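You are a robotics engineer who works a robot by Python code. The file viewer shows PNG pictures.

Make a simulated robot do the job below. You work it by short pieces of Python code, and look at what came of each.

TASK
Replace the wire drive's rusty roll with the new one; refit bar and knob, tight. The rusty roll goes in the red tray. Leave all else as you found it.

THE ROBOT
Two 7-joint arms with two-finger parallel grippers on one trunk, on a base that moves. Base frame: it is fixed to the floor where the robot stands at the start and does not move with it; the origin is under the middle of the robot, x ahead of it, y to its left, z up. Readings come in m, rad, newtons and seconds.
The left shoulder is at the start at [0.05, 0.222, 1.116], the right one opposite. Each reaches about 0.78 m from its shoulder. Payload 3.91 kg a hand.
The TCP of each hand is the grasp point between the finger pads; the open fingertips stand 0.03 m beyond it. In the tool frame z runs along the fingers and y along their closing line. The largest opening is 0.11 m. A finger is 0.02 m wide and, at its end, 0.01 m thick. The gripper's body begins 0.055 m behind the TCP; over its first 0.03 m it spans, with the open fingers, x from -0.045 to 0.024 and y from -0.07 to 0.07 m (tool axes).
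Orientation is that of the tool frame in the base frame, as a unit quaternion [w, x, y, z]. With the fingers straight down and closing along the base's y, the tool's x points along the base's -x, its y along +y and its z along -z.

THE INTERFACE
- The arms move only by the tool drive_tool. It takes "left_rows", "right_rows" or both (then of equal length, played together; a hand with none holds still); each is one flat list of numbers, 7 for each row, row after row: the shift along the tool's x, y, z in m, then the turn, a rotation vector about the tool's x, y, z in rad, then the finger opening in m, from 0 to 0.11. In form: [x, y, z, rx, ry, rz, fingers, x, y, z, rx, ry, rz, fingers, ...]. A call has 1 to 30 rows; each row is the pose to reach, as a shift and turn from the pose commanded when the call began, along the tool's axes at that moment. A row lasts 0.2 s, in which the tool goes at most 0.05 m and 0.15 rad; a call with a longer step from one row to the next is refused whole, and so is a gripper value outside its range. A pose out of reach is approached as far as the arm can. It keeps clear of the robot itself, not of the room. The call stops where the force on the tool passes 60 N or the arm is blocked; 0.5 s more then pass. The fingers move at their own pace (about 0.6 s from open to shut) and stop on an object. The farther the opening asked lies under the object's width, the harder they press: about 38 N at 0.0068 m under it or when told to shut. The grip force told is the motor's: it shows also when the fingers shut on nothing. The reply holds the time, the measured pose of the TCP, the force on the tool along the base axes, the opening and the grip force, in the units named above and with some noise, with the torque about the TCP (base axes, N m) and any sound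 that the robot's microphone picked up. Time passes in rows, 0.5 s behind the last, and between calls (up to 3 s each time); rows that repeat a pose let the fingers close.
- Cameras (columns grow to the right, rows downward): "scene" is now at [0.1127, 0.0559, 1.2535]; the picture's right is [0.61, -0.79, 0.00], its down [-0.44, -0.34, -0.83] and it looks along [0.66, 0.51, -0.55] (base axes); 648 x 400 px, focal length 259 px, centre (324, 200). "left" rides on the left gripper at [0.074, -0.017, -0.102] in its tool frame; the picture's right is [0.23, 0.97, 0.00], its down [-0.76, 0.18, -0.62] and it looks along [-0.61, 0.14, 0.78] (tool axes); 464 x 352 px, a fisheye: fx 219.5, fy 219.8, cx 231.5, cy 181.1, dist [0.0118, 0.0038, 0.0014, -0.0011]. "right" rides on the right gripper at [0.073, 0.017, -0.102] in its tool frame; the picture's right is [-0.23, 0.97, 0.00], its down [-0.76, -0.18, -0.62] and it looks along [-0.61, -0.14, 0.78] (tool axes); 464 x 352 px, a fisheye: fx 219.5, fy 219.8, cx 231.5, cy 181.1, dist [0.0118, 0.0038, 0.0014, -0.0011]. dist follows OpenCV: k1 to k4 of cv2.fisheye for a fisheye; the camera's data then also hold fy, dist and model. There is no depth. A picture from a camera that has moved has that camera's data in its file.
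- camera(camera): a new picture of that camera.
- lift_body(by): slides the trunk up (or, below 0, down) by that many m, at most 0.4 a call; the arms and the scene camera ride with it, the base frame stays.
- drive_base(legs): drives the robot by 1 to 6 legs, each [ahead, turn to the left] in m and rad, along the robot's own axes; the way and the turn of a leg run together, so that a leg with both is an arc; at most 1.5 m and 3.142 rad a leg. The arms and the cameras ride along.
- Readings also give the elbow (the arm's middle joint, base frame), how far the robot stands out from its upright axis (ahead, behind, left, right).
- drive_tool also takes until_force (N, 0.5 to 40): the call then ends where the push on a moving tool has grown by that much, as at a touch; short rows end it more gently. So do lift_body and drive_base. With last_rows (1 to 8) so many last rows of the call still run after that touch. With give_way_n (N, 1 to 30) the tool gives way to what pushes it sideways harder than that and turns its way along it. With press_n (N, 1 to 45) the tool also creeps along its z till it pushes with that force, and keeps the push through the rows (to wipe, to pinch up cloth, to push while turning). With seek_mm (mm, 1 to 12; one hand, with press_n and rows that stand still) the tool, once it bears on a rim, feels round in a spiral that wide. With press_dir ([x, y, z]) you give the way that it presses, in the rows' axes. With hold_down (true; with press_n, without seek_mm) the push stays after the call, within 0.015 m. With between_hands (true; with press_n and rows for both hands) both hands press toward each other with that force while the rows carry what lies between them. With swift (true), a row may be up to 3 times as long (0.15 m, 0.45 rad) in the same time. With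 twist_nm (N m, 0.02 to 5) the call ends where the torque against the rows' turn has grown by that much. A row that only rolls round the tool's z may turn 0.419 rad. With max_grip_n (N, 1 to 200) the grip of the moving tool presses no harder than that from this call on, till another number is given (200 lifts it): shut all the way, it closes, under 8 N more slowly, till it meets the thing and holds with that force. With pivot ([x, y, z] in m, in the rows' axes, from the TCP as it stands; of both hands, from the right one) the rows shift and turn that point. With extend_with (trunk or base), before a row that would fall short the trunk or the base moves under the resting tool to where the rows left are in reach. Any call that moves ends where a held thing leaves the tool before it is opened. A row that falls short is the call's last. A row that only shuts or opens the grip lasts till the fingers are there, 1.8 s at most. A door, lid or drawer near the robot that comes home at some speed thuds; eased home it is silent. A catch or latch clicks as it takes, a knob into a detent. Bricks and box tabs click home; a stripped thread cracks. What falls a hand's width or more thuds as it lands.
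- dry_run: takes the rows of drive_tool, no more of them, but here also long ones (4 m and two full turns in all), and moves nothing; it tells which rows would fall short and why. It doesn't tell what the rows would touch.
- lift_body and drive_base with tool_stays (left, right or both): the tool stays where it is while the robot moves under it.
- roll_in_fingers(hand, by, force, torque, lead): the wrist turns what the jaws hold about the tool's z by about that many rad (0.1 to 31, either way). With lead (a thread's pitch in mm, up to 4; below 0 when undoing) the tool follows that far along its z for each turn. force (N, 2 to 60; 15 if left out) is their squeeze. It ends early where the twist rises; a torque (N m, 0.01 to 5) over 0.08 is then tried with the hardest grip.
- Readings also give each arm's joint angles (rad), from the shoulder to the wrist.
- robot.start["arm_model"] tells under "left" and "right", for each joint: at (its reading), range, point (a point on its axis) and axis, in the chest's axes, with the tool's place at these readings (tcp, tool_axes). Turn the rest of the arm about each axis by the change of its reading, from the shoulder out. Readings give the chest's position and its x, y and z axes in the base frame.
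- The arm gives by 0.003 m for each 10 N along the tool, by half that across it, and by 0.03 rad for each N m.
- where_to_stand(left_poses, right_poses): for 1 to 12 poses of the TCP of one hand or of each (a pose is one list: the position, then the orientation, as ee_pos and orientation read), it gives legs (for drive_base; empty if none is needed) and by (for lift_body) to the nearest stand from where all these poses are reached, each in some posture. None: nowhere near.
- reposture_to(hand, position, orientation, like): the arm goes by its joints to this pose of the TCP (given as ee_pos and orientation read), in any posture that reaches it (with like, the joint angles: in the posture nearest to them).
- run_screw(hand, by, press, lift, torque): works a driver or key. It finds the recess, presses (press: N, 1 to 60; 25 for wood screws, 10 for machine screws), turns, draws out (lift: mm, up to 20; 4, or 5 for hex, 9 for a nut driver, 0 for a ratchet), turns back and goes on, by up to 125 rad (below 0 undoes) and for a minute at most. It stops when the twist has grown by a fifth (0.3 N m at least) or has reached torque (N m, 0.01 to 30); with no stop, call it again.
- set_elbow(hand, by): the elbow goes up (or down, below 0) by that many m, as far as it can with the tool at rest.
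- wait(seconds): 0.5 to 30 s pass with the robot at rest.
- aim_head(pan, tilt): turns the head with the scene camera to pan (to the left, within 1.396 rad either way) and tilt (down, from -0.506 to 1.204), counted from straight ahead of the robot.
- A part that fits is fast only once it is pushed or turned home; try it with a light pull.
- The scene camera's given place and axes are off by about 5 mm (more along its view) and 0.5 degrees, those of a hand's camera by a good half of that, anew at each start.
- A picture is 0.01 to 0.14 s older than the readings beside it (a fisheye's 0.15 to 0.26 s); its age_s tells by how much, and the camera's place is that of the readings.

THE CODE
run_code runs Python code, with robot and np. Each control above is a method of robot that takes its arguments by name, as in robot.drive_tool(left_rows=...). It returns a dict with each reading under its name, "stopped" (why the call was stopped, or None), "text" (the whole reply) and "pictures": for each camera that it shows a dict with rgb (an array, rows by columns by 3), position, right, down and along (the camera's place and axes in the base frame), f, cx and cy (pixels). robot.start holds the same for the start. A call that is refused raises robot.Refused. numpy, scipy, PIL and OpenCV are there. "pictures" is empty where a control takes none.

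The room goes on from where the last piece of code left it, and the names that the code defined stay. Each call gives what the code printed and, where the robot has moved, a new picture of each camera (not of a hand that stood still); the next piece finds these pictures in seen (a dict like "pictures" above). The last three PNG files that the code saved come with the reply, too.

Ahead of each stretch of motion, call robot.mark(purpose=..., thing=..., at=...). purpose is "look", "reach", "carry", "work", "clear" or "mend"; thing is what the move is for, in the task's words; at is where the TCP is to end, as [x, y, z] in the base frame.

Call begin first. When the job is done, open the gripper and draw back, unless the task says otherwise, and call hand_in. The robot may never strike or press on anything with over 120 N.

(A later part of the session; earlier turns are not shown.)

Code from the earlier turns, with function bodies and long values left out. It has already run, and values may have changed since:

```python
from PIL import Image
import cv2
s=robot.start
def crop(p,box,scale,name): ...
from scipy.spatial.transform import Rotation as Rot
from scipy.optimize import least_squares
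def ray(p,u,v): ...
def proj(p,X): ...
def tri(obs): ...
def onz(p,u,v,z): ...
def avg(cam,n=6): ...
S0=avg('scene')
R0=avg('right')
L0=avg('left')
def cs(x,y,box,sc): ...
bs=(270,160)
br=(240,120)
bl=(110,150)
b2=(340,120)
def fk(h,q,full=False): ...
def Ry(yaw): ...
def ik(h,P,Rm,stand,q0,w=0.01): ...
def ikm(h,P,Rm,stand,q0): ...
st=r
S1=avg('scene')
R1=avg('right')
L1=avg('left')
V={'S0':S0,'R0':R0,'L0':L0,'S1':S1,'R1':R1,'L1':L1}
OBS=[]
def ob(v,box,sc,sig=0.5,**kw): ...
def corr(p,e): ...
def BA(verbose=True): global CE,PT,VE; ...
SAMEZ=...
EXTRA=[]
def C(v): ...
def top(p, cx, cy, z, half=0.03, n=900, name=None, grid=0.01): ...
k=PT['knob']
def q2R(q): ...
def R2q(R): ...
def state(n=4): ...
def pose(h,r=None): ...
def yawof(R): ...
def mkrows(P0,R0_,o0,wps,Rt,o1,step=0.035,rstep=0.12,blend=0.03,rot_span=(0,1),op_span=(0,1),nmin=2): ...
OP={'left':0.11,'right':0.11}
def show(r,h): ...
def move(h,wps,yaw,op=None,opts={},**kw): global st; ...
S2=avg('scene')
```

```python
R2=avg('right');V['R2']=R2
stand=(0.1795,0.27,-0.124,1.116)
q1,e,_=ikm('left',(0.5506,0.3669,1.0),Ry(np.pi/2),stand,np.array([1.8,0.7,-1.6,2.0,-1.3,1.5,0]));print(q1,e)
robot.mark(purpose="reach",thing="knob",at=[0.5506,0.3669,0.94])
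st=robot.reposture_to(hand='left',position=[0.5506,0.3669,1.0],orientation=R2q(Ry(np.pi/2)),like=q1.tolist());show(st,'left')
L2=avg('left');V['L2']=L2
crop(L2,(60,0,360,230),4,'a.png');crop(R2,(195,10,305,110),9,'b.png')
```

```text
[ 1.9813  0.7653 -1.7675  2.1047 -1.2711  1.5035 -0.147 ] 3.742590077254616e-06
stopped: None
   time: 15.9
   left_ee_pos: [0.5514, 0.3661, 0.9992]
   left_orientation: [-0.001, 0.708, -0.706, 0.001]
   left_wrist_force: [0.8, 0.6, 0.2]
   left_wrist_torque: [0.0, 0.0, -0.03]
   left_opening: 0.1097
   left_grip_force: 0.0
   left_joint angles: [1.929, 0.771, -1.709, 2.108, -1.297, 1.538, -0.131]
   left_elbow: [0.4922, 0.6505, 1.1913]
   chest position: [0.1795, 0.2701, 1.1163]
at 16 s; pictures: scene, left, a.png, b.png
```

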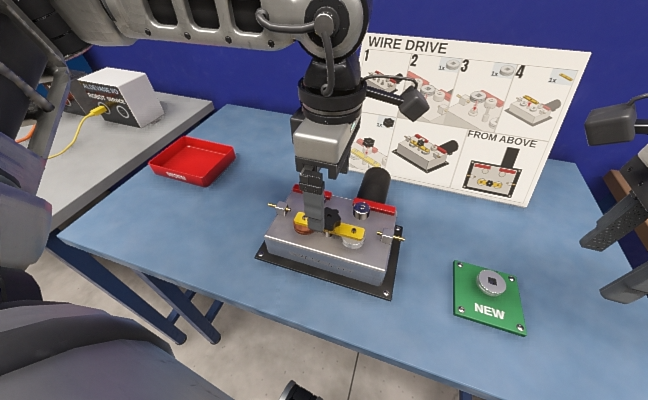

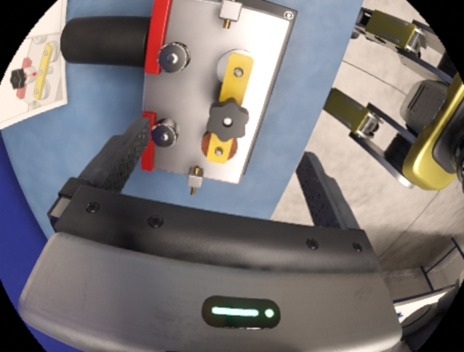

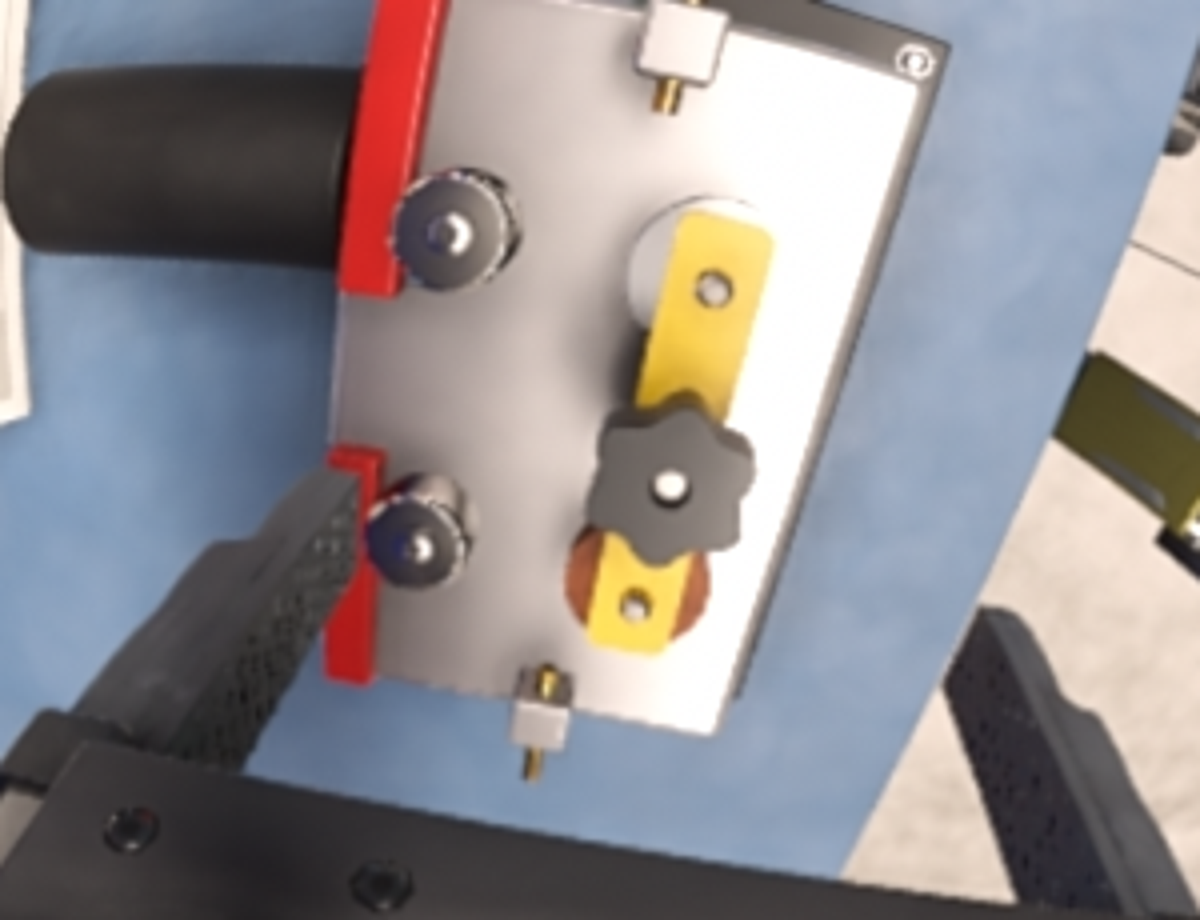

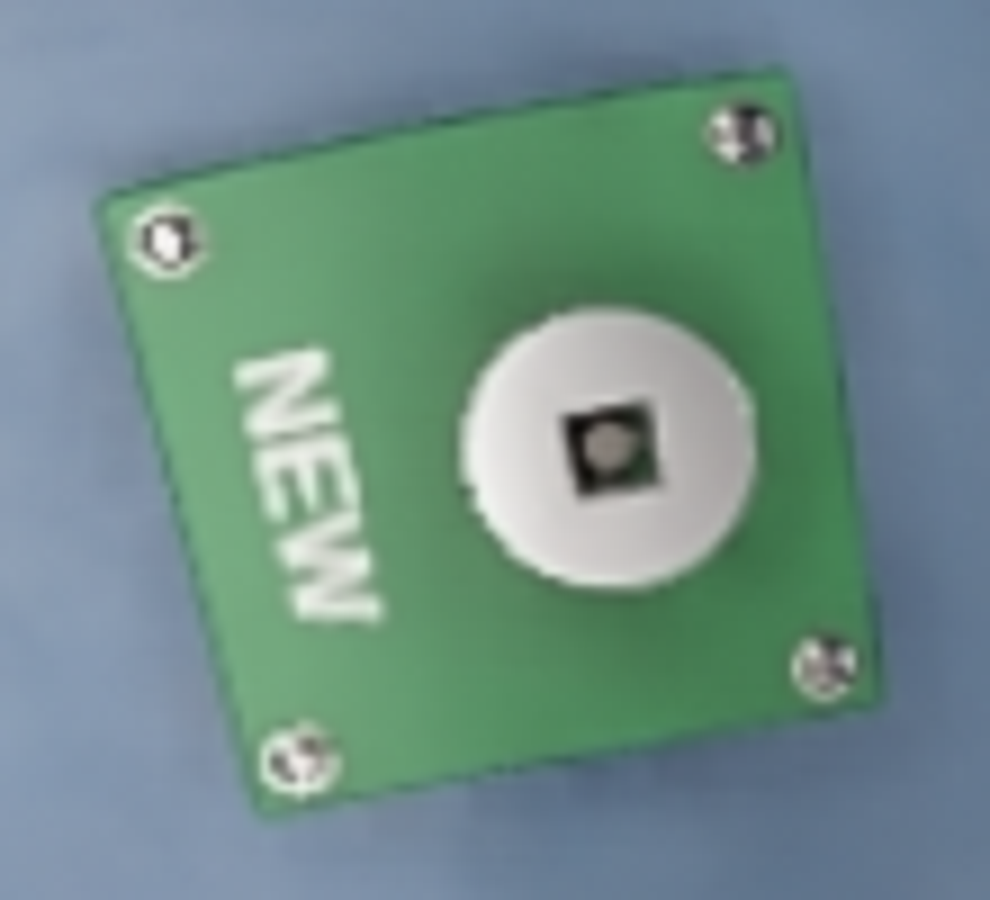

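```python
ob('L2',(60,0),4,sFR=(913,61),pFR=(950,46),hR=(714,288),hL=(635,605),knob=(669,487),prL=(417,547),prR=(449,234),tL=(532,779),cFL=(715,736))
ob('R2',(195,10),9,gFL=(168,239),gBL=(742,133),gBR=(825,666),gFR=(300,760),new=(611,449))
BA()
k=PT['knob']
Image.fromarray(np.hstack([top(C(v),*k,n=600) for v in('L2','R1')])).save('a.png')
Image.fromarray(np.hstack([top(C(v),*PT['new'],n=600) for v in('S1','R2')])).save('c.png')
print(robot.camera(camera='left')['text'])
```

```text
cFL [0.5135 0.4707 0.8745] [0.0006 0.0006 0.0025]
cFR [0.5149 0.2649 0.8745] [0.0006 0.0006 0.0025]
gBL [0.5966 0.1376 0.8268] [0.0007 0.0006 0.0025]
gBR [0.5965 0.0551 0.8268] [0.0008 0.0006 0.0025]
gFL [0.5143 0.1375 0.8268] [0.0006 0.0005 0.0025]
gFR [0.5144 0.0554 0.8269] [0.0006 0.0006 0.0025]
hL [0.5507 0.4098 0.9045] [0.0006 0.0007 0.0025]
hR [0.5506 0.3253 0.9045] [0.0005 0.0005 0.0025]
knob [0.5507 0.3675 0.924 ] [0.0005 0.0006 0.0025]
new [0.5674 0.0967 0.8466] [0.0007 0.0006 0.0026]
pFL [0.496  0.493  0.8209] [0.0008 0.0008 0.0026]
pFR [0.4963 0.243  0.8209] [0.0006 0.0006 0.0026]
prL [0.6119 0.4095 0.8959] [0.0007 0.0007 0.0026]
prR [0.6125 0.3253 0.8959] [0.0007 0.0006 0.0027]
sBR [0.6463 0.252  0.8221] [0.0011 0.0008 0.0026]
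sFL [0.5051 0.4832 0.8222] [0.0007 0.0007 0.0026]
sFR [0.5054 0.2519 0.8221] [0.0006 0.0006 0.0025]
tL [0.5704 0.4912 0.8893] [0.0006 0.0007 0.0026]
tR [0.5709 0.2444 0.8893] [0.0008 0.0007 0.0026]
{'S': array([ 0.0028,  0.0009, -0.0022, -0.0086,  0.0002,  0.001 ]), 'L': array([ 0.0041,  0.0008,  0.0005, -0.0004,  0.0009,  0.0005]), 'R': array([-0.0014, -0.0012, -0.0064,  0.0025,  0.0026, -0.0031])}
L0 rms 0.18 sFL [ 0.3 -0.2]
L1 rms 0.2 prL [-0.2 -0.6]
L2 rms 0.22 cFL [-0.4 -0.4]
R0 rms 0.17 cFL [ 0.4 -0.2]
R1 rms 0.16 cFL [ 0.  -0.4]
R2 rms 0.18 gFL [-0.1  0.4]
S0 rms 0.21 new [-0.   0.4]
S1 rms 0.2 knob [0.4 0.2]
taken
at 16 s; pictures: a.png, c.png
```

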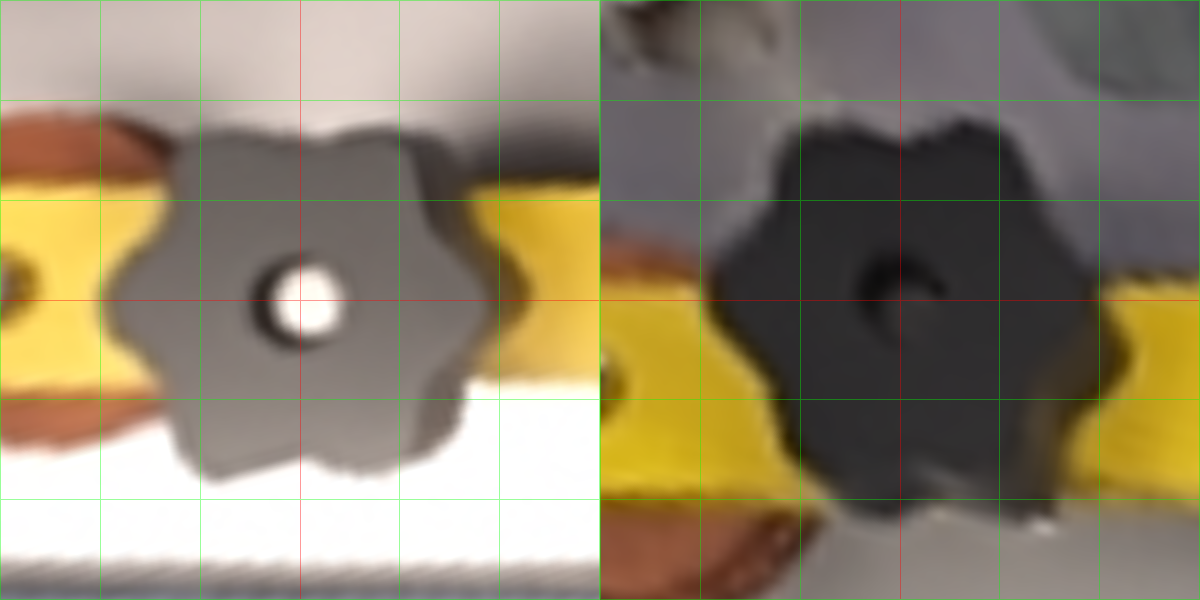

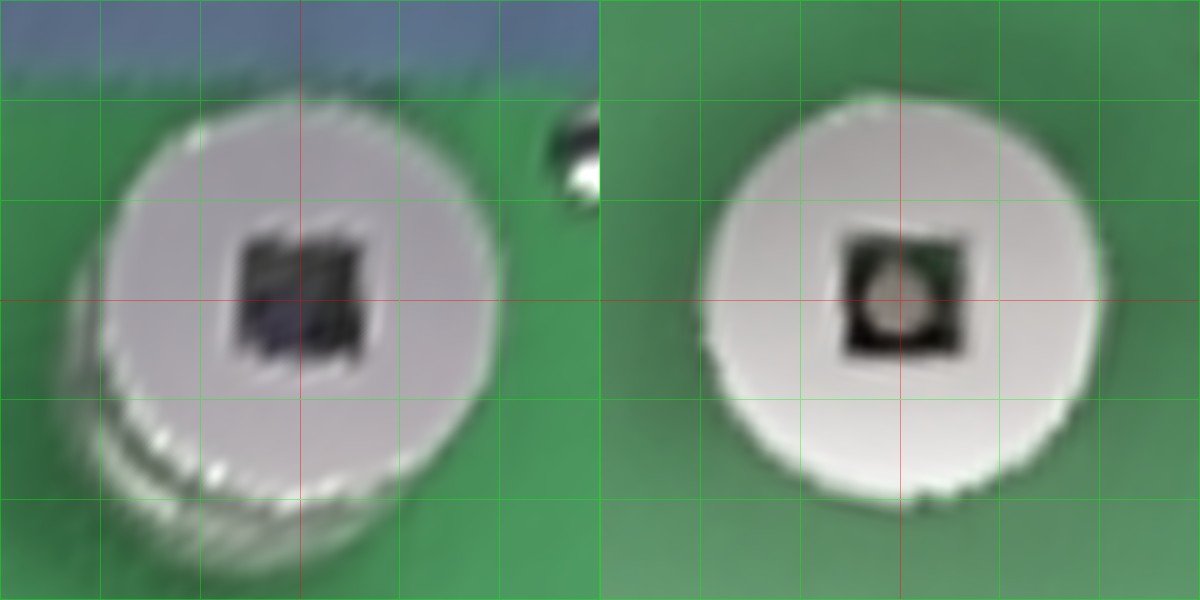

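```python
def overlay(p,pts,box,sc,name=None,lines=None):
    im=np.array(Image.fromarray(p['rgb']).crop(box).resize((int((box[2]-box[0])*sc),int((box[3]-box[1])*sc)),Image.BICUBIC))
    f=lambda X:tuple(((proj(p,X)+0.5-np.array(box[:2]))*sc).round().astype(int).tolist())
    for X in pts: cv2.circle(im,f(X),3,(0,255,0),-1)
    for ln in (lines or []):
        for a,b in zip(ln[:-1],ln[1:]):cv2.line(im,f(a),f(b),(0,255,0),1)
    if name:Image.fromarray(im).save(name)
    return im
def tips(h,r=None):
    P,R=pose(h,r);o=(r or st)[h+'_opening']/2
    return [[P+R@np.array([x,sg*y,0.03]) for x,y in[(.01,o),(-.01,o),(-.01,o+.01),(.01,o+.01),(.01,o)]] for sg in(1,-1)]
S3=avg('scene');V['S3']=S3
overlay(C('L2'),[],(100,95,350,205),5,'a.png',tips('left'))
overlay(C('S3'),[],(285,170,365,245),11,'b.png',tips('left'))
overlay(C('R2'),[],(150,110,330,210),6,'c.png',tips('right'))
```

```text
at 16 s; pictures: a.png, b.png, c.png
```

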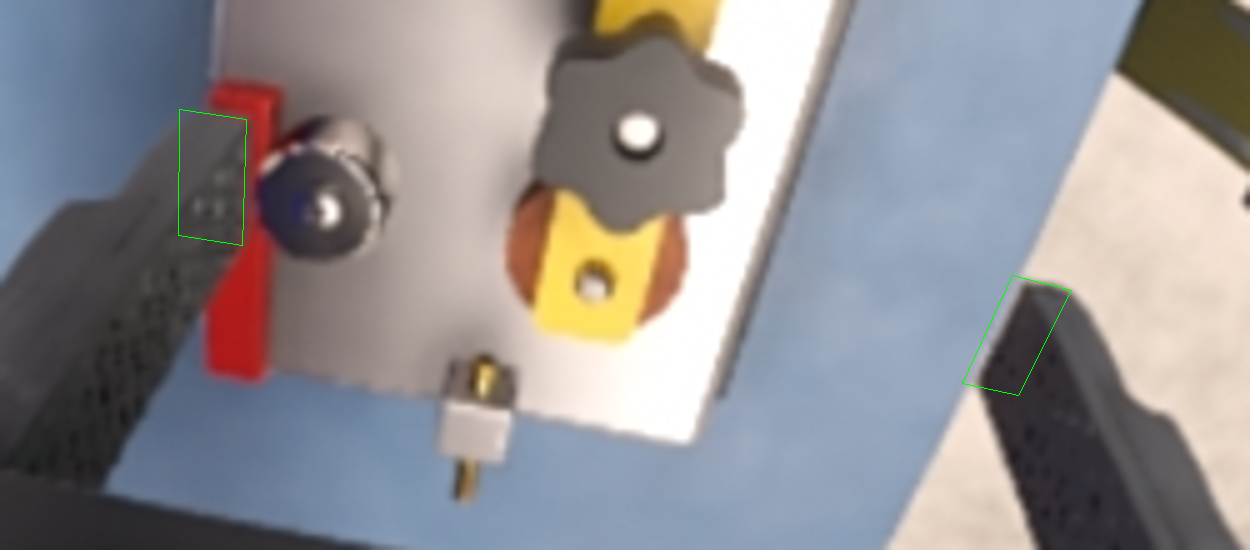

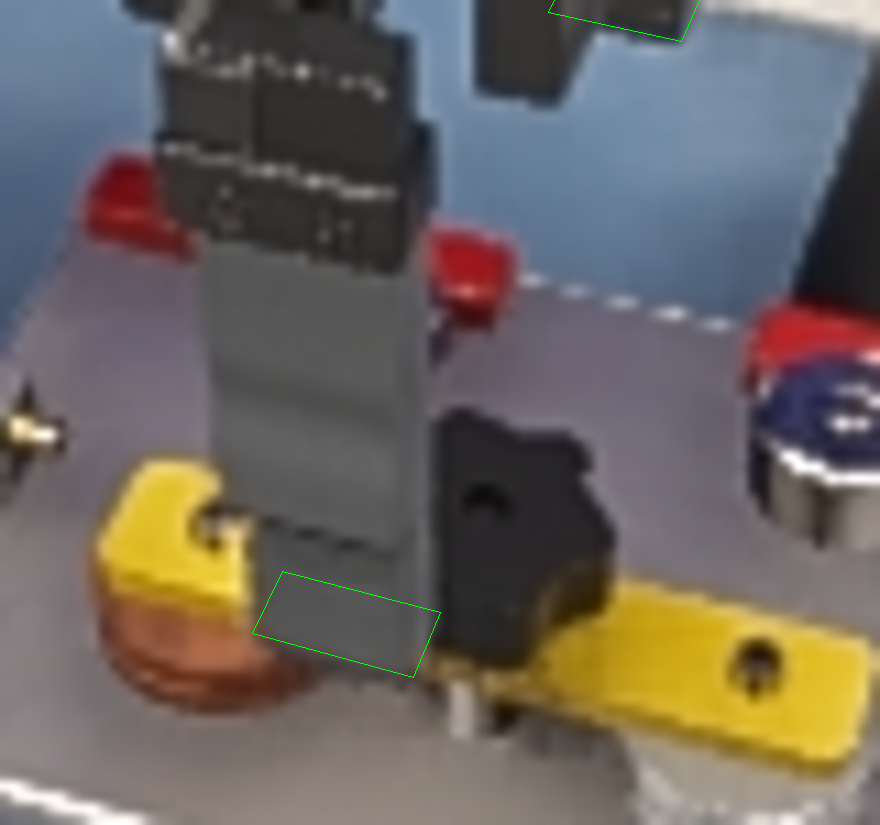

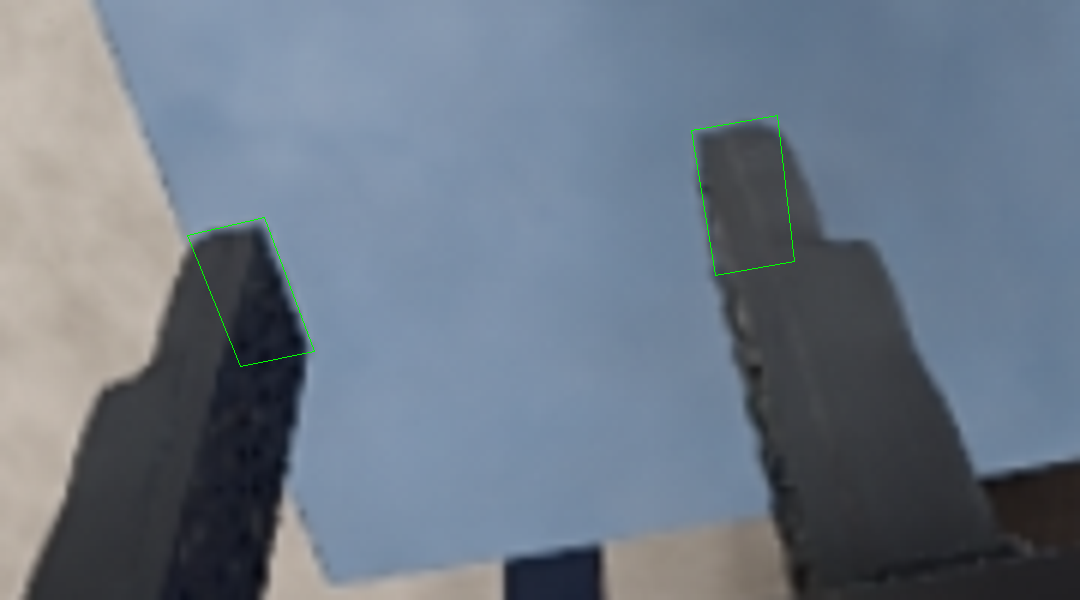

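```python
def campose(h,p):
    # tool pose from an averaged hand-camera pose
    M=np.stack([p['right'],p['down'],p['along']],1);U,_,Vt=np.linalg.svd(M@MC[h][1].T);R=U@Vt
    return np.array(p['position'])-R@MC[h][0],R
MC={}
for h,v in(('left',L2),('right',R2)):
    P,R=pose(h);MC[h]=(R.T@(v['position']-P),R.T@np.stack([v['right'],v['down'],v['along']],1));print(h,MC[h])
for h,v in(('left',L0),('right',R0)):
    P,R=pose(h,s);print(R.T@(v['position']-P))
print([robot.camera(camera='left')['pictures']['left']['position'] for _ in range(3)])
def run(h,rows,**opts):
    global st
    rows=np.array(rows,float);st=robot.drive_tool(**{h+'_rows':rows.ravel().tolist()},**opts);OP[h]=rows[-1,6];show(st,h);return st
def withop(rows,*ops): return np.vstack([rows]+[np.r_[rows[-1,:6],o] for o in ops])
P,R=pose('left')
rows=mkrows(P,R,0.11,[(0.5509,0.3677,0.9385)],Ry(np.pi/2),0.048,step=0.016,op_span=(0,0.8))
run('left',rows)
L3=avg('left');V['L3']=L3
overlay(C('L3'),[PT[n] for n in('knob','hL','hR','prL','prR')],(80,20,360,240),4,'a.png',tips('left'))
top(C('L3'),*PT['knob'],name='b.png')
```

```text
left (array([ 0.0735, -0.0168, -0.1038]), array([[ 0.2268, -0.7623, -0.6062],
       [ 0.9739,  0.1775,  0.1413],
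       [-0.0002, -0.6224,  0.7827]]))
right (array([ 0.0728,  0.0179, -0.1018]), array([[-0.2274, -0.761 , -0.6074],
       [ 0.9738, -0.1784, -0.1409],
       [-0.0011, -0.6237,  0.7818]]))
[ 0.0737 -0.0181 -0.1048]
[ 0.0737  0.0187 -0.1005]
[array([0.5681, 0.2926, 1.103 ]), array([0.5681, 0.2926, 1.103 ]), array([0.5681, 0.2926, 1.103 ])]
stopped: None
   time: 17.4
   left_ee_pos: [0.5499, 0.3682, 0.939]
   left_orientation: [0.001, 0.708, -0.706, 0.0]
   left_wrist_force: [0.1, -0.3, 0.1]
   left_wrist_torque: [0.02, 0.03, -0.03]
   left_opening: 0.0474
   left_grip_force: 0.0
   left_joint angles: [1.824, 0.775, -1.81, 2.147, -1.45, 1.422, -0.103]
   left_elbow: [0.4953, 0.6504, 1.1689]
   left joints allow a turn about the tool's z of: [2.793, -3.142]
   chest position: [0.1796, 0.2715, 1.1169]
at 17 s; pictures: scene, left, a.png, b.png
```

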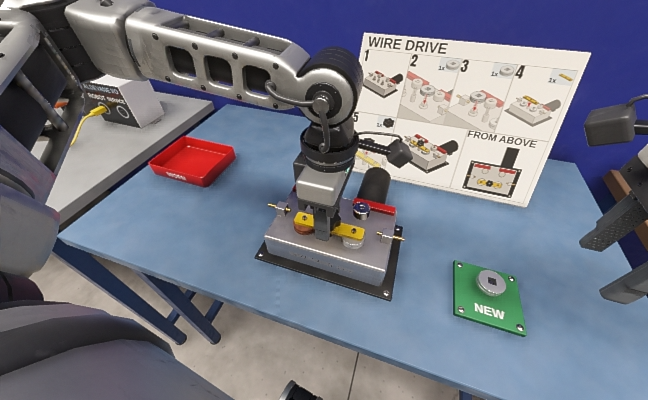

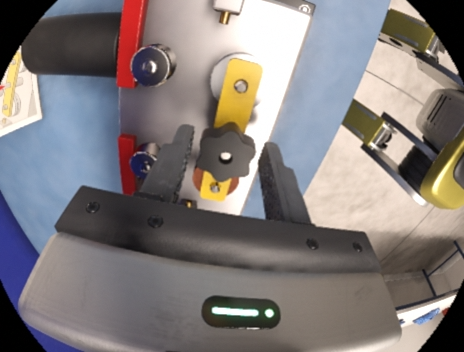

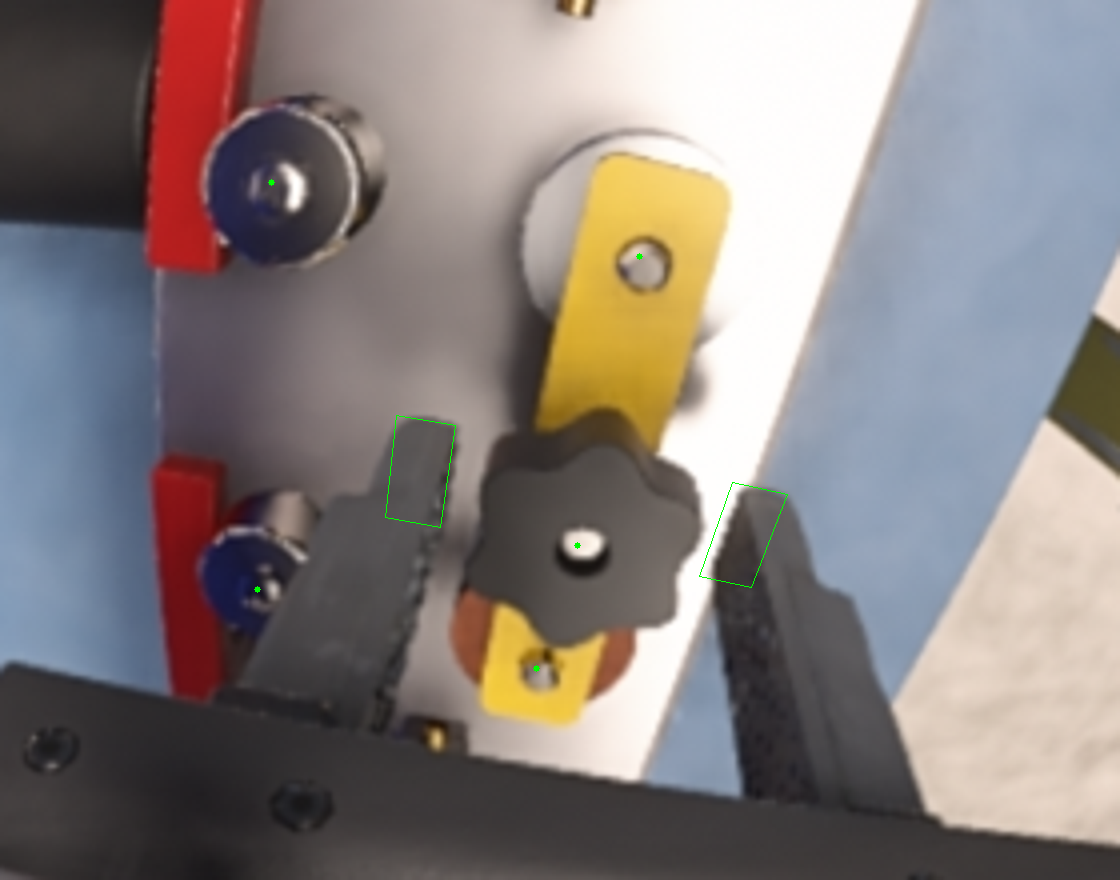

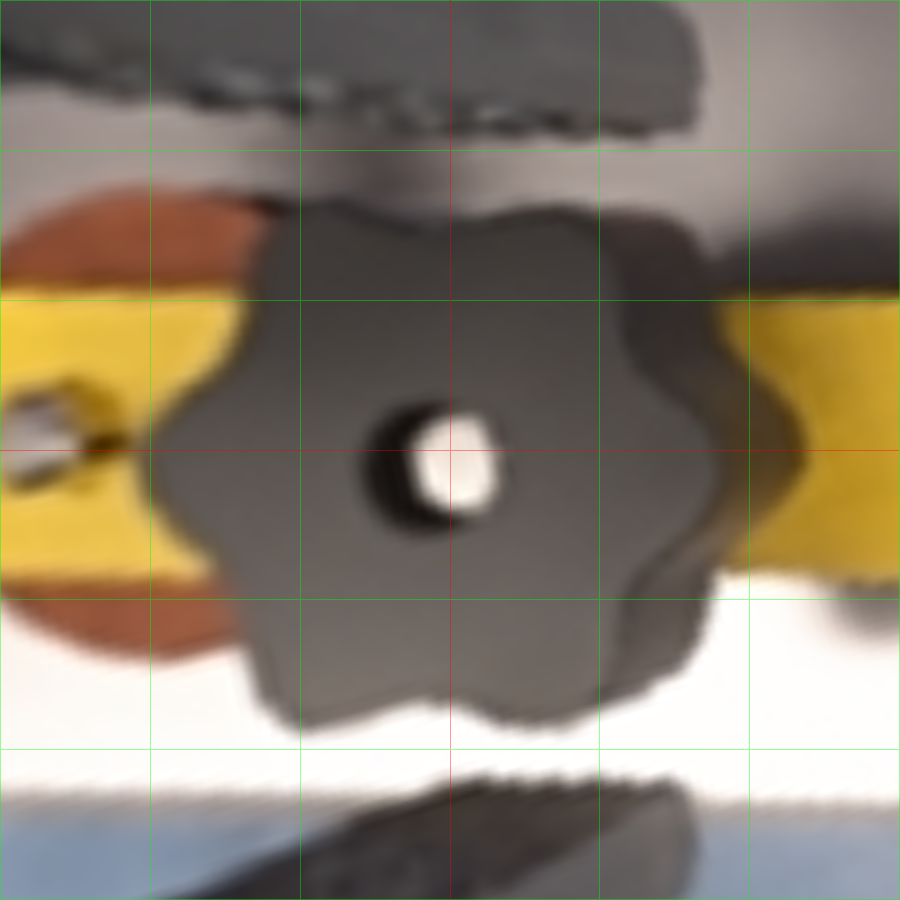

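```python
EE={'L0':([0.2746,0.2957,1.0858],[0.001,0.001,1.0,0.0]),'R0':([0.3401,0.0302,1.0519],[-0.001,0,1,0.001]),
'L1':([0.48925,0.53045,1.086],[0,0.0625,0.998,-0.0005]),'R1':([0.5212,0.2602,1.051],[0.001,0.063,0.998,0]),
'R2':([0.5199,0.0581,1.0193],[-0.001,0.708,0.707,0.002]),'L2':([0.5514,0.3661,0.9992],[-0.001,0.708,-0.706,0.001]),'L3':(st['left_ee_pos'],st['left_orientation'])}
print(st['left_ee_pos'],st['left_orientation'],st['right_ee_pos'],st['right_orientation'])
Ms={'L':[],'R':[]}
for v,(P,q) in EE.items():
    R=q2R(q);p=V[v];M=R.T@np.stack([p['right'],p['down'],p['along']],1);Ms[v[0]].append(M)
    print(v,R.T@(p['position']-P),Rot.from_matrix(M).as_rotvec())
MC={'L':(np.array([0.074,-0.017,-0.102]),Rot.from_matrix(Ms['L']).mean().as_matrix()),'R':(np.array([0.073,0.017,-0.102]),Rot.from_matrix(Ms['R']).mean().as_matrix())}
def fixview(v,p,P,q):
    c=v[0];Ra=q2R(q);Rb=np.stack([p['right'],p['down'],p['along']],1)@MC[c][1].T
    R=Rot.from_matrix([Ra,Rb]).mean().as_matrix();n=dict(p);n['position']=np.array(P)+R@MC[c][0];n['right'],n['down'],n['along']=(R@MC[c][1]).T;n['P']=np.array(P);n['R']=R
    return n
RAW=dict(V)
for v,(P,q) in EE.items():V[v]=fixview(v,RAW[v],P,q)
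ob('L3',(80,20),4,hR=(644,264),hL=(541,668),knob=(581,551),prR=(279,188),prL=(259,589))
BA();print(VE)
def snap(v,n=6):
    h={'L':'left','R':'right','S':'scene'}[v[0]];p=avg(h,n);RAW[v]=p
    V[v]=p if v[0]=='S' else fixview(v,p,st[h+'_ee_pos'],st[h+'_orientation']);return C(v)
overlay(C('L3'),[PT[n] for n in('knob','hL','hR','prL','prR')],(80,20,360,240),4,'a.png',tips('left'))
```

```text
[0.5499, 0.3682, 0.939] [0.001, 0.708, -0.706, 0.0] [0.52, 0.0582, 1.0196] [-0.001, 0.707, 0.707, 0.001]
L0 [ 0.0737 -0.0181 -0.1048] [-0.5646 -0.4476  1.2864]
R0 [ 0.0737  0.0187 -0.1005] [-0.48   -0.607   1.7219]
L1 [ 0.0734 -0.019  -0.1045] [-0.5689 -0.4482  1.2848]
R1 [ 0.0725  0.0158 -0.102 ] [-0.478  -0.599   1.7221]
R2 [ 0.0732  0.0181 -0.1021] [-0.4802 -0.6042  1.7219]
L2 [ 0.0735 -0.0168 -0.1038] [-0.5665 -0.4496  1.288 ]
L3 [ 0.0728 -0.0169 -0.1019] [-0.5666 -0.45    1.29  ]
cFL [0.5135 0.4716 0.8739] [0.0006 0.0006 0.0025]
cFR [0.515  0.2659 0.8739] [0.0006 0.0006 0.0025]
gBL [0.5967 0.1383 0.826 ] [0.0007 0.0006 0.0025]
gBR [0.5966 0.0557 0.826 ] [0.0008 0.0006 0.0025]
gFL [0.5144 0.1382 0.826 ] [0.0006 0.0005 0.0025]
gFR [0.5145 0.056  0.8261] [0.0006 0.0006 0.0025]
hL [0.5505 0.4106 0.9041] [0.0005 0.0006 0.0025]
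hR [0.5504 0.3263 0.9041] [0.0005 0.0005 0.0025]
knob [0.5506 0.3686 0.9237] [0.0005 0.0005 0.0025]
new [0.5674 0.0973 0.8458] [0.0007 0.0006 0.0026]
pFL [0.4961 0.4939 0.8201] [0.0008 0.0007 0.0026]
pFR [0.4964 0.2439 0.8201] [0.0006 0.0006 0.0026]
prL [0.6123 0.4106 0.895 ] [0.0006 0.0006 0.0026]
prR [0.6126 0.3264 0.895 ] [0.0006 0.0005 0.0026]
sBR [0.6464 0.2529 0.8214] [0.0011 0.0008 0.0026]
sFL [0.5051 0.4841 0.8215] [0.0007 0.0007 0.0026]
sFR [0.5055 0.2528 0.8214] [0.0006 0.0005 0.0026]
tL [0.5703 0.4921 0.8887] [0.0006 0.0007 0.0026]
tR [0.5709 0.2454 0.8888] [0.0008 0.0007 0.0026]
{'S': array([ 0.0013,  0.001 , -0.0017, -0.0088,  0.0013,  0.0009]), 'L': array([ 0.0034,  0.0022,  0.0003, -0.0005,  0.0012, -0.0003]), 'R': array([-0.0005, -0.0018, -0.006 ,  0.0038,  0.0024, -0.004 ])}
L0 rms 0.25 sFL [ 0.5 -0.3]
L1 rms 0.18 cFR [ 0.1 -0.4]
L2 rms 0.34 knob [0.2 0.9]
L3 rms 0.24 prL [0.5 0.1]
R0 rms 0.21 sFL [-0.4  0.4]
R1 rms 0.17 prL [-0.1  0.4]
R2 rms 0.16 gBR [ 0.3 -0.1]
S0 rms 0.22 gFR [0.3 0.4]
S1 rms 0.2 prR [-0.5  0.1]
{'L0': array([ 0.0001, -0.0001, -0.    ,  0.0003,  0.0007, -0.0002]), 'L1': array([-0.0001,  0.0001, -0.    , -0.0002, -0.0007, -0.0004]), 'L2': array([ 0.0003,  0.0002,  0.0001, -0.0004,  0.0004,  0.0007]), 'L3': array([-0.0003, -0.0002, -0.    ,  0.0003, -0.0003, -0.0002]), 'R0': array([ 0.0001, -0.    ,  0.    ,  0.0002,  0.0002,  0.0002]), 'R1': array([-0.0002,  0.0001,  0.    , -0.0003, -0.0004, -0.0003]), 'R2': array([ 0.0001, -0.    , -0.    ,  0.0002,  0.0003, -0.    ]), 'S0': array([ 0.0001,  0.0001, -0.0001, -0.0006,  0.0007,  0.0002]), 'S1': array([-0.0001, -0.0001,  0.0001,  0.0005, -0.0006, -0.0002])}
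at 17 s; pictures: a.png
```

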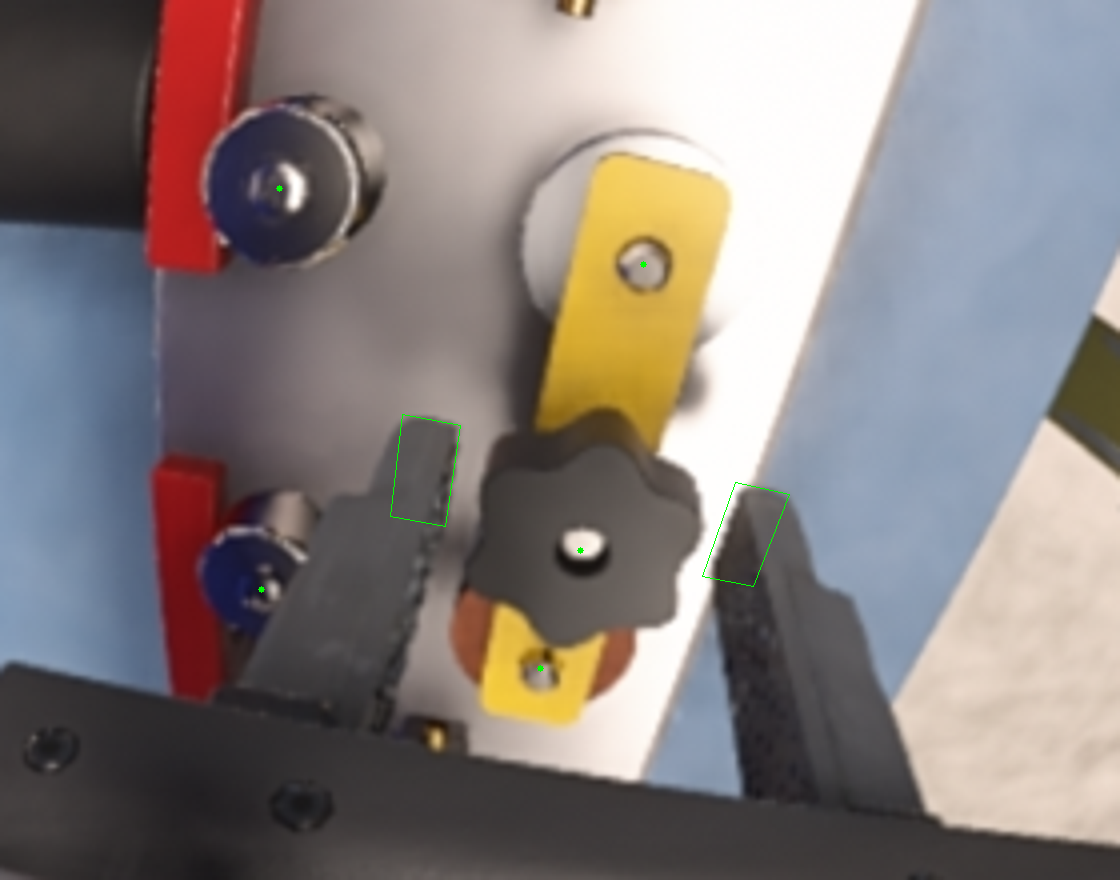

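```python
robot.mark(purpose="work",thing="knob (unscrew)",at=[0.5506,0.3686,0.939])
P,R=pose('left');d=R.T@np.array([0.0006,0.0003,-0.0005])
rows=[np.r_[d,0,0,0,0.04],np.r_[d,0,0,0,0],np.r_[d,0,0,0,0]]
for a in [0.08,0.2,0.4,0.7,1.05,1.4,1.75,2.0,2.094]:
    rows.append(np.r_[d+[0,0,-0.00125*a/6.283],0,0,-a,0])
run('left',rows,twist_nm=2.0)
c=snap('L4',3);top(c,*PT['knob'],half=0.06,name='a.png')
```

```text
stopped: None
   time: 20.6
   left_ee_pos: [0.5499, 0.3683, 0.939]
   left_orientation: [0.001, 0.966, 0.26, -0.002]
   left_wrist_force: [-1.5, -3.6, 0.2]
   left_wrist_torque: [0.05, 0.06, -0.02]
   left_opening: 0.0368
   left_grip_force: 38.0
   left_joint angles: [1.887, 0.763, -1.876, 2.143, -1.419, 1.377, 1.981]
   left_elbow: [0.4982, 0.6488, 1.1805]
   left joints allow a turn about the tool's z of: [4.887, -1.047]
   chest position: [0.18, 0.2698, 1.1162]
at 21 s; pictures: scene, left, a.png
```

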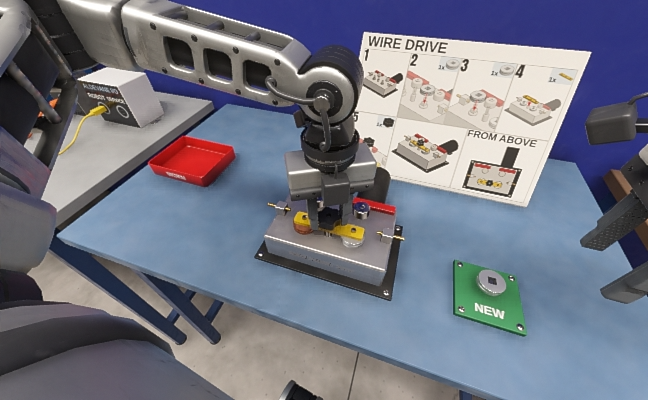

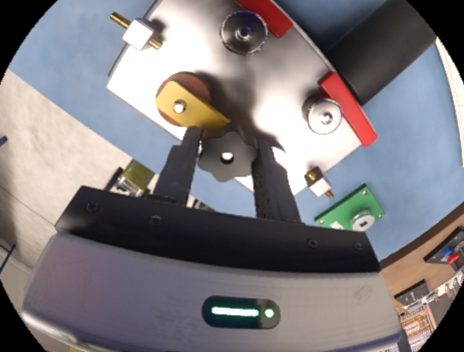

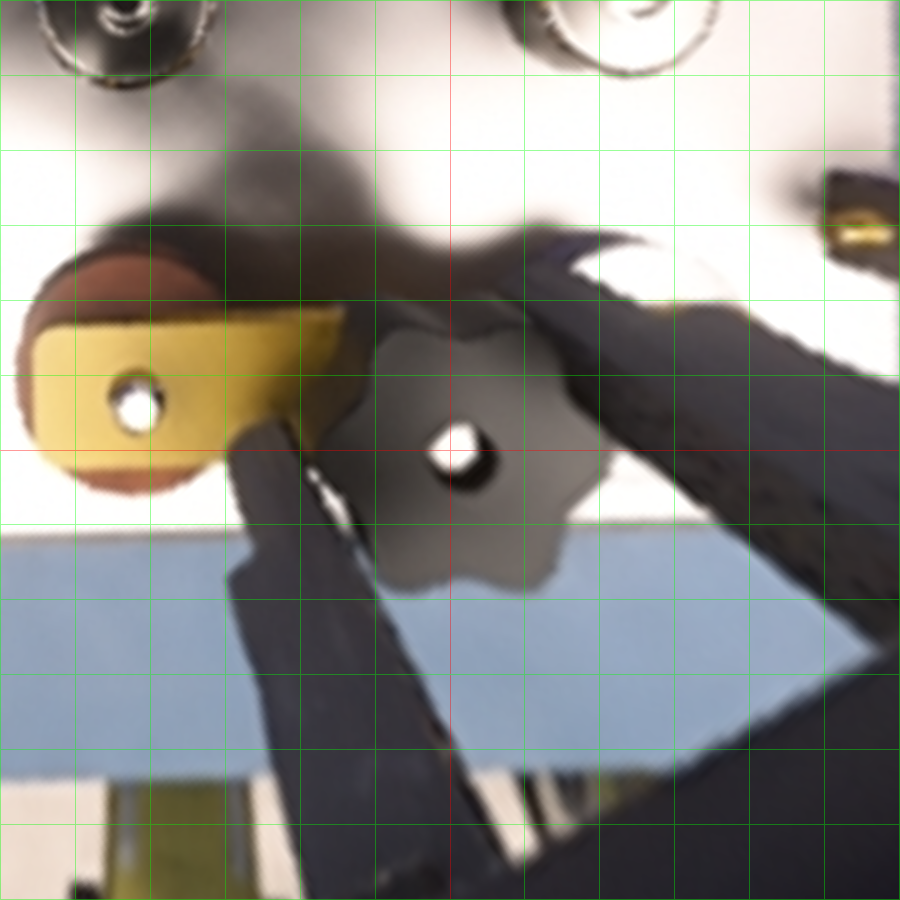

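```python
overlay(C('L4'),[],(95,0,395,245),4,'a.png')
for n in ('hL','prL','prR','tL','tR','new','gBL','gBR','gFL','cFL','knob'):print(n,((proj(C('L4'),PT[n])+0.5-[95,0])*4).round())
```

```text
hL [339. 415.]
prL [601. 129.]
prR [919. 475.]
tL [73. 41.]
tR [939. 789.]
new [1060.  902.]
gBL [1067.  778.]
gBR [1128.  870.]
gFL [895. 891.]
cFL [ 44. 331.]
knob [525. 622.]
at 21 s; pictures: a.png
```

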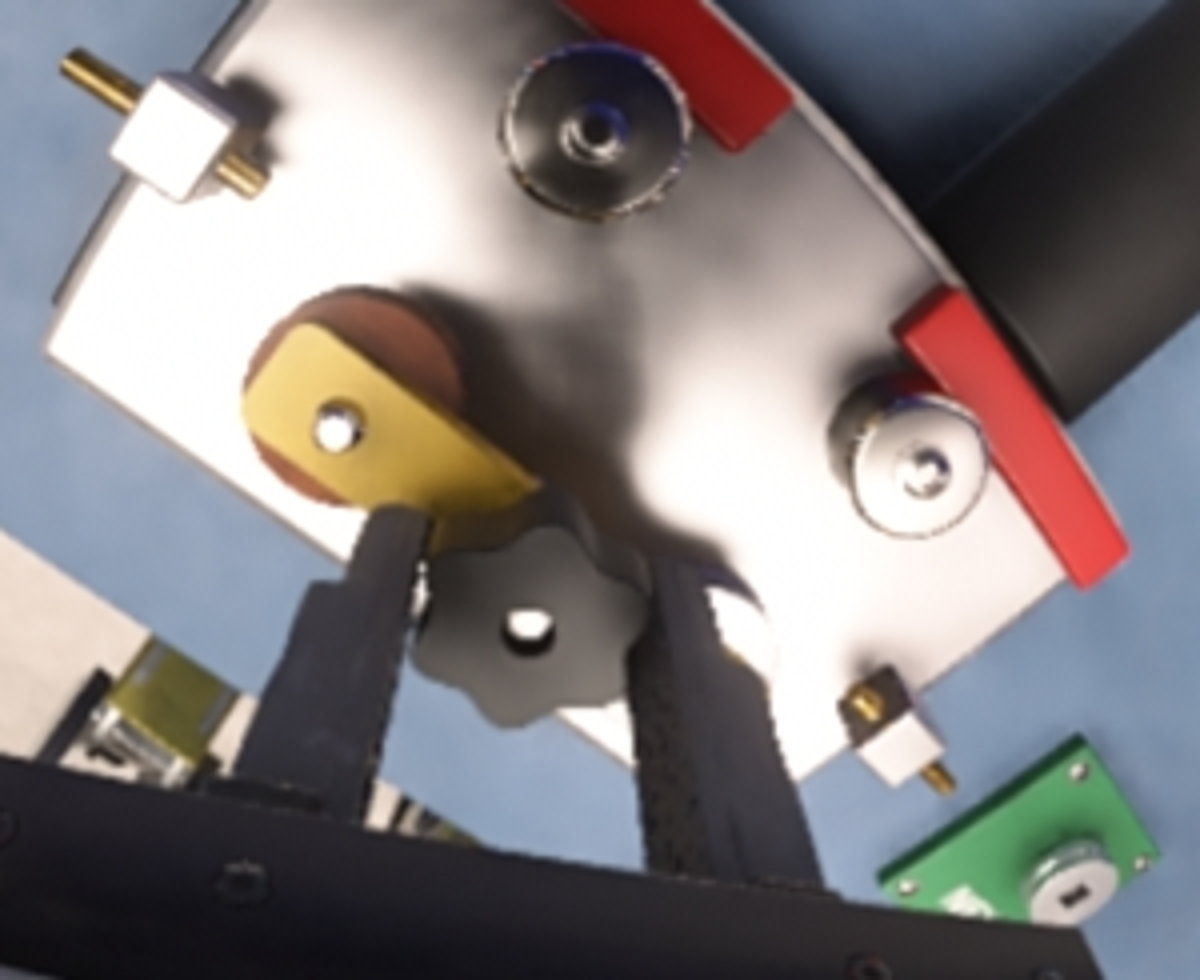

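```python
old=RAW['L4'];p=avg('left')
for x in(old,p):
    Rb=np.stack([x['right'],x['down'],x['along']],1)@MC['L'][1].T
    print(x['position'],x['age_s'],yawof(Rb),x['position']-Rb@MC['L'][0])
print(yawof(pose('left')[1]),np.pi/2+2.094-2*np.pi)
overlay(p,[],(95,0,395,245),4,'a.png');
```

```text
[0.6056 0.4204 1.0416] 0.209 -2.6175558792183704 [0.5497 0.3683 0.94  ]
[0.6056 0.4204 1.0416] 0.209 -2.6175558792183704 [0.5497 0.3683 0.94  ]
-2.6157536426961503 -2.61838898038469
at 21 s; pictures: a.png
```

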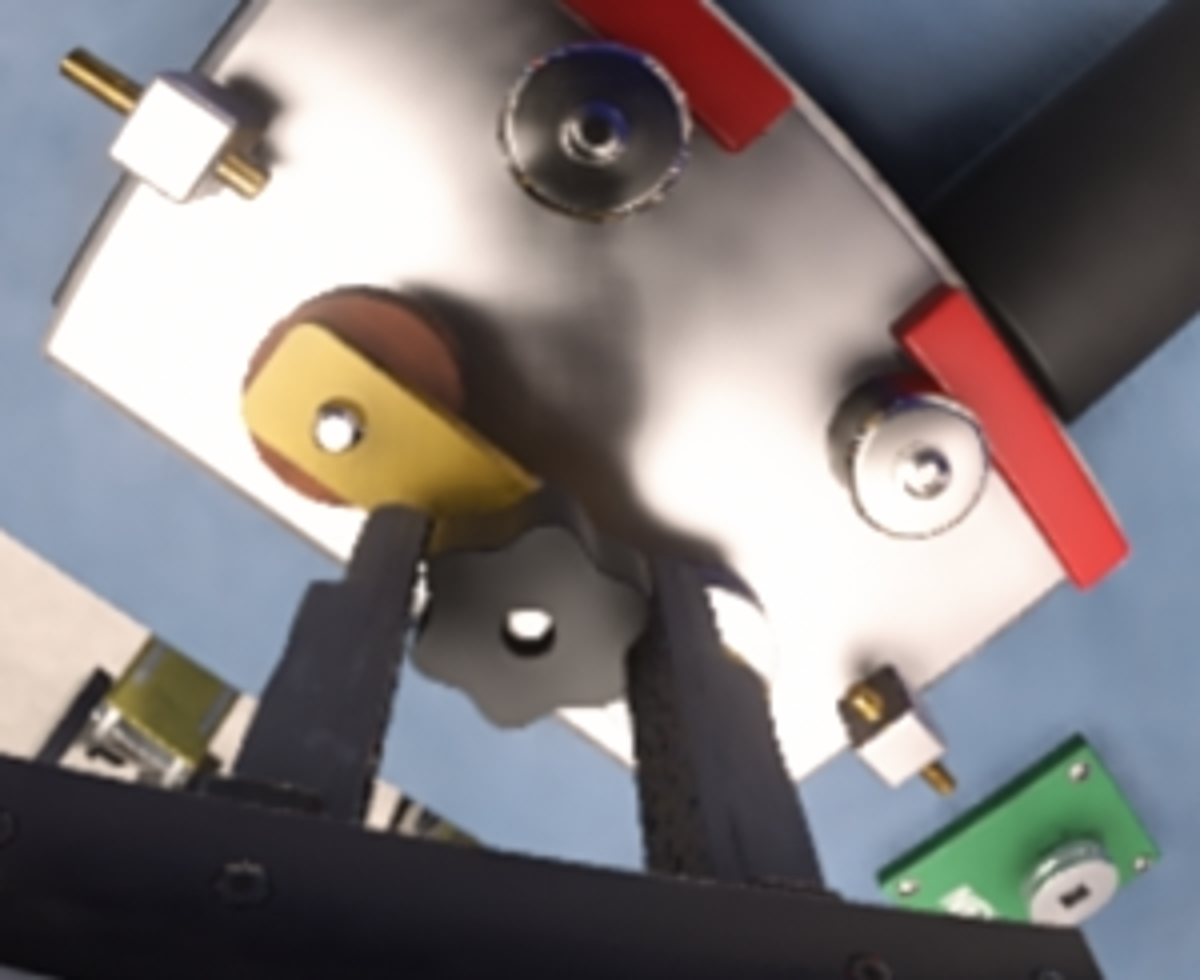

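```python
ob('L4',(95,0),4,hL=(339,425),prL=(595,132),prR=(923,470),tL=(67,58),tR=(948,788),new=(1073,894),gBL=(1078,770),gBR=(1141,864),gFL=(908,886),cFL=(44,352))
def turnview(v,a):
    p=V[v];Q=Rot.from_euler('z',a).as_matrix();n=dict(p);n['position']=p['P']+Q@(p['position']-p['P'])
    for k in('right','down','along'):n[k]=Q@p[k]
    n['R']=Q@p['R'];return n
o4=[o for o in OBS if o[0]=='L4']
so=least_squares(lambda a:np.concatenate([proj(corr(turnview('L4',a[0]),CE['L']),PT[o[1]])-o[2:4] for o in o4]),[0.]);print(so.x,so.fun.round(1))
V['L4']=turnview('L4',so.x[0]);BA()
st=robot.roll_in_fingers(hand='left',by=-12.6,force=20,lead=-1.25);show(st,'left')
c=snap('L5',3);overlay(c,[],(140,80,320,220),6,'a.png');crop(avg('scene'),(280,180,380,260),10,'b.png')
```

```text
[-0.0225] [-0.9 -1.6 -1.3 -1.3 -1.  -0.8 -1.  -1.2 -0.2 -1.5 -0.1 -0.2 -0.2 -0.4
 -0.2 -0.8 -0.4 -0.1 -0.4 -2.5]
cFL [0.5132 0.4708 0.8747] [0.0004 0.0005 0.0025]
cFR [0.5147 0.2655 0.8747] [0.0005 0.0005 0.0025]
gBL [0.5966 0.138  0.8263] [0.0005 0.0005 0.0024]
gBR [0.5964 0.0554 0.8264] [0.0007 0.0006 0.0024]
gFL [0.5144 0.1379 0.8263] [0.0005 0.0005 0.0024]
gFR [0.5144 0.0558 0.8264] [0.0006 0.0006 0.0024]
hL [0.5506 0.4102 0.9042] [0.0003 0.0004 0.0024]
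hR [0.5506 0.3259 0.9042] [0.0003 0.0004 0.0024]
knob [0.5508 0.3682 0.9237] [0.0003 0.0004 0.0024]
new [0.5674 0.097  0.8459] [0.0006 0.0005 0.0025]
pFL [0.4962 0.4935 0.8202] [0.0007 0.0007 0.0025]
pFR [0.4965 0.2435 0.8202] [0.0005 0.0005 0.0025]
prL [0.6126 0.4102 0.8949] [0.0004 0.0004 0.0025]
prR [0.6129 0.3259 0.8949] [0.0004 0.0004 0.0025]
sBR [0.6463 0.2525 0.8217] [0.001  0.0007 0.0025]
sFL [0.5052 0.4837 0.8217] [0.0006 0.0006 0.0025]
sFR [0.5056 0.2525 0.8216] [0.0005 0.0005 0.0025]
tL [0.5704 0.4914 0.8892] [0.0004 0.0005 0.0025]
tR [0.5706 0.245  0.8893] [0.0005 0.0006 0.0025]
{'S': array([ 0.0018,  0.0009, -0.0017, -0.0089,  0.0013,  0.0012]), 'L': array([ 0.0032,  0.0015, -0.0001, -0.0023,  0.0008, -0.0003]), 'R': array([-0.0007, -0.0016, -0.0059,  0.004 ,  0.0025, -0.0036])}
L0 rms 0.23 sFL [ 0.5 -0.4]
L1 rms 0.21 cFL [-0.7 -0.1]
L2 rms 0.34 knob [0.2 0.9]
L3 rms 0.22 prL [ 0.5 -0.1]
L4 rms 0.2 cFL [ 0.1 -0.5]
R0 rms 0.22 sFL [-0.5  0.4]
R1 rms 0.2 cFL [-0.  -0.6]
R2 rms 0.15 gBR [ 0.2 -0. ]
S0 rms 0.23 new [-0.   0.5]
S1 rms 0.21 prR [-0.5  0.1]
stopped: None
   time: 62.9
   left_ee_pos: [0.55, 0.3703, 0.9458]
   left_orientation: [0.008, 0.974, 0.226, -0.001]
   left_wrist_force: [-0.7, 0.6, -0.4]
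   left_mean force: [-0.04, -0.39, -0.98]
   left_wrist_torque: [0.01, -0.01, -0.01]
   left_opening: 0.0847
   left_grip_force: 0.0
   left_joint angles: [1.372, 0.77, -1.258, 2.147, -1.6, 1.778, 1.932]
   left_elbow: [0.5015, 0.6511, 1.0739]
   chest position: [0.1802, 0.2707, 1.1118]
   fingers rolled: -12.601
   strokes: 6
at 63 s; pictures: scene, left, a.png, b.png
```

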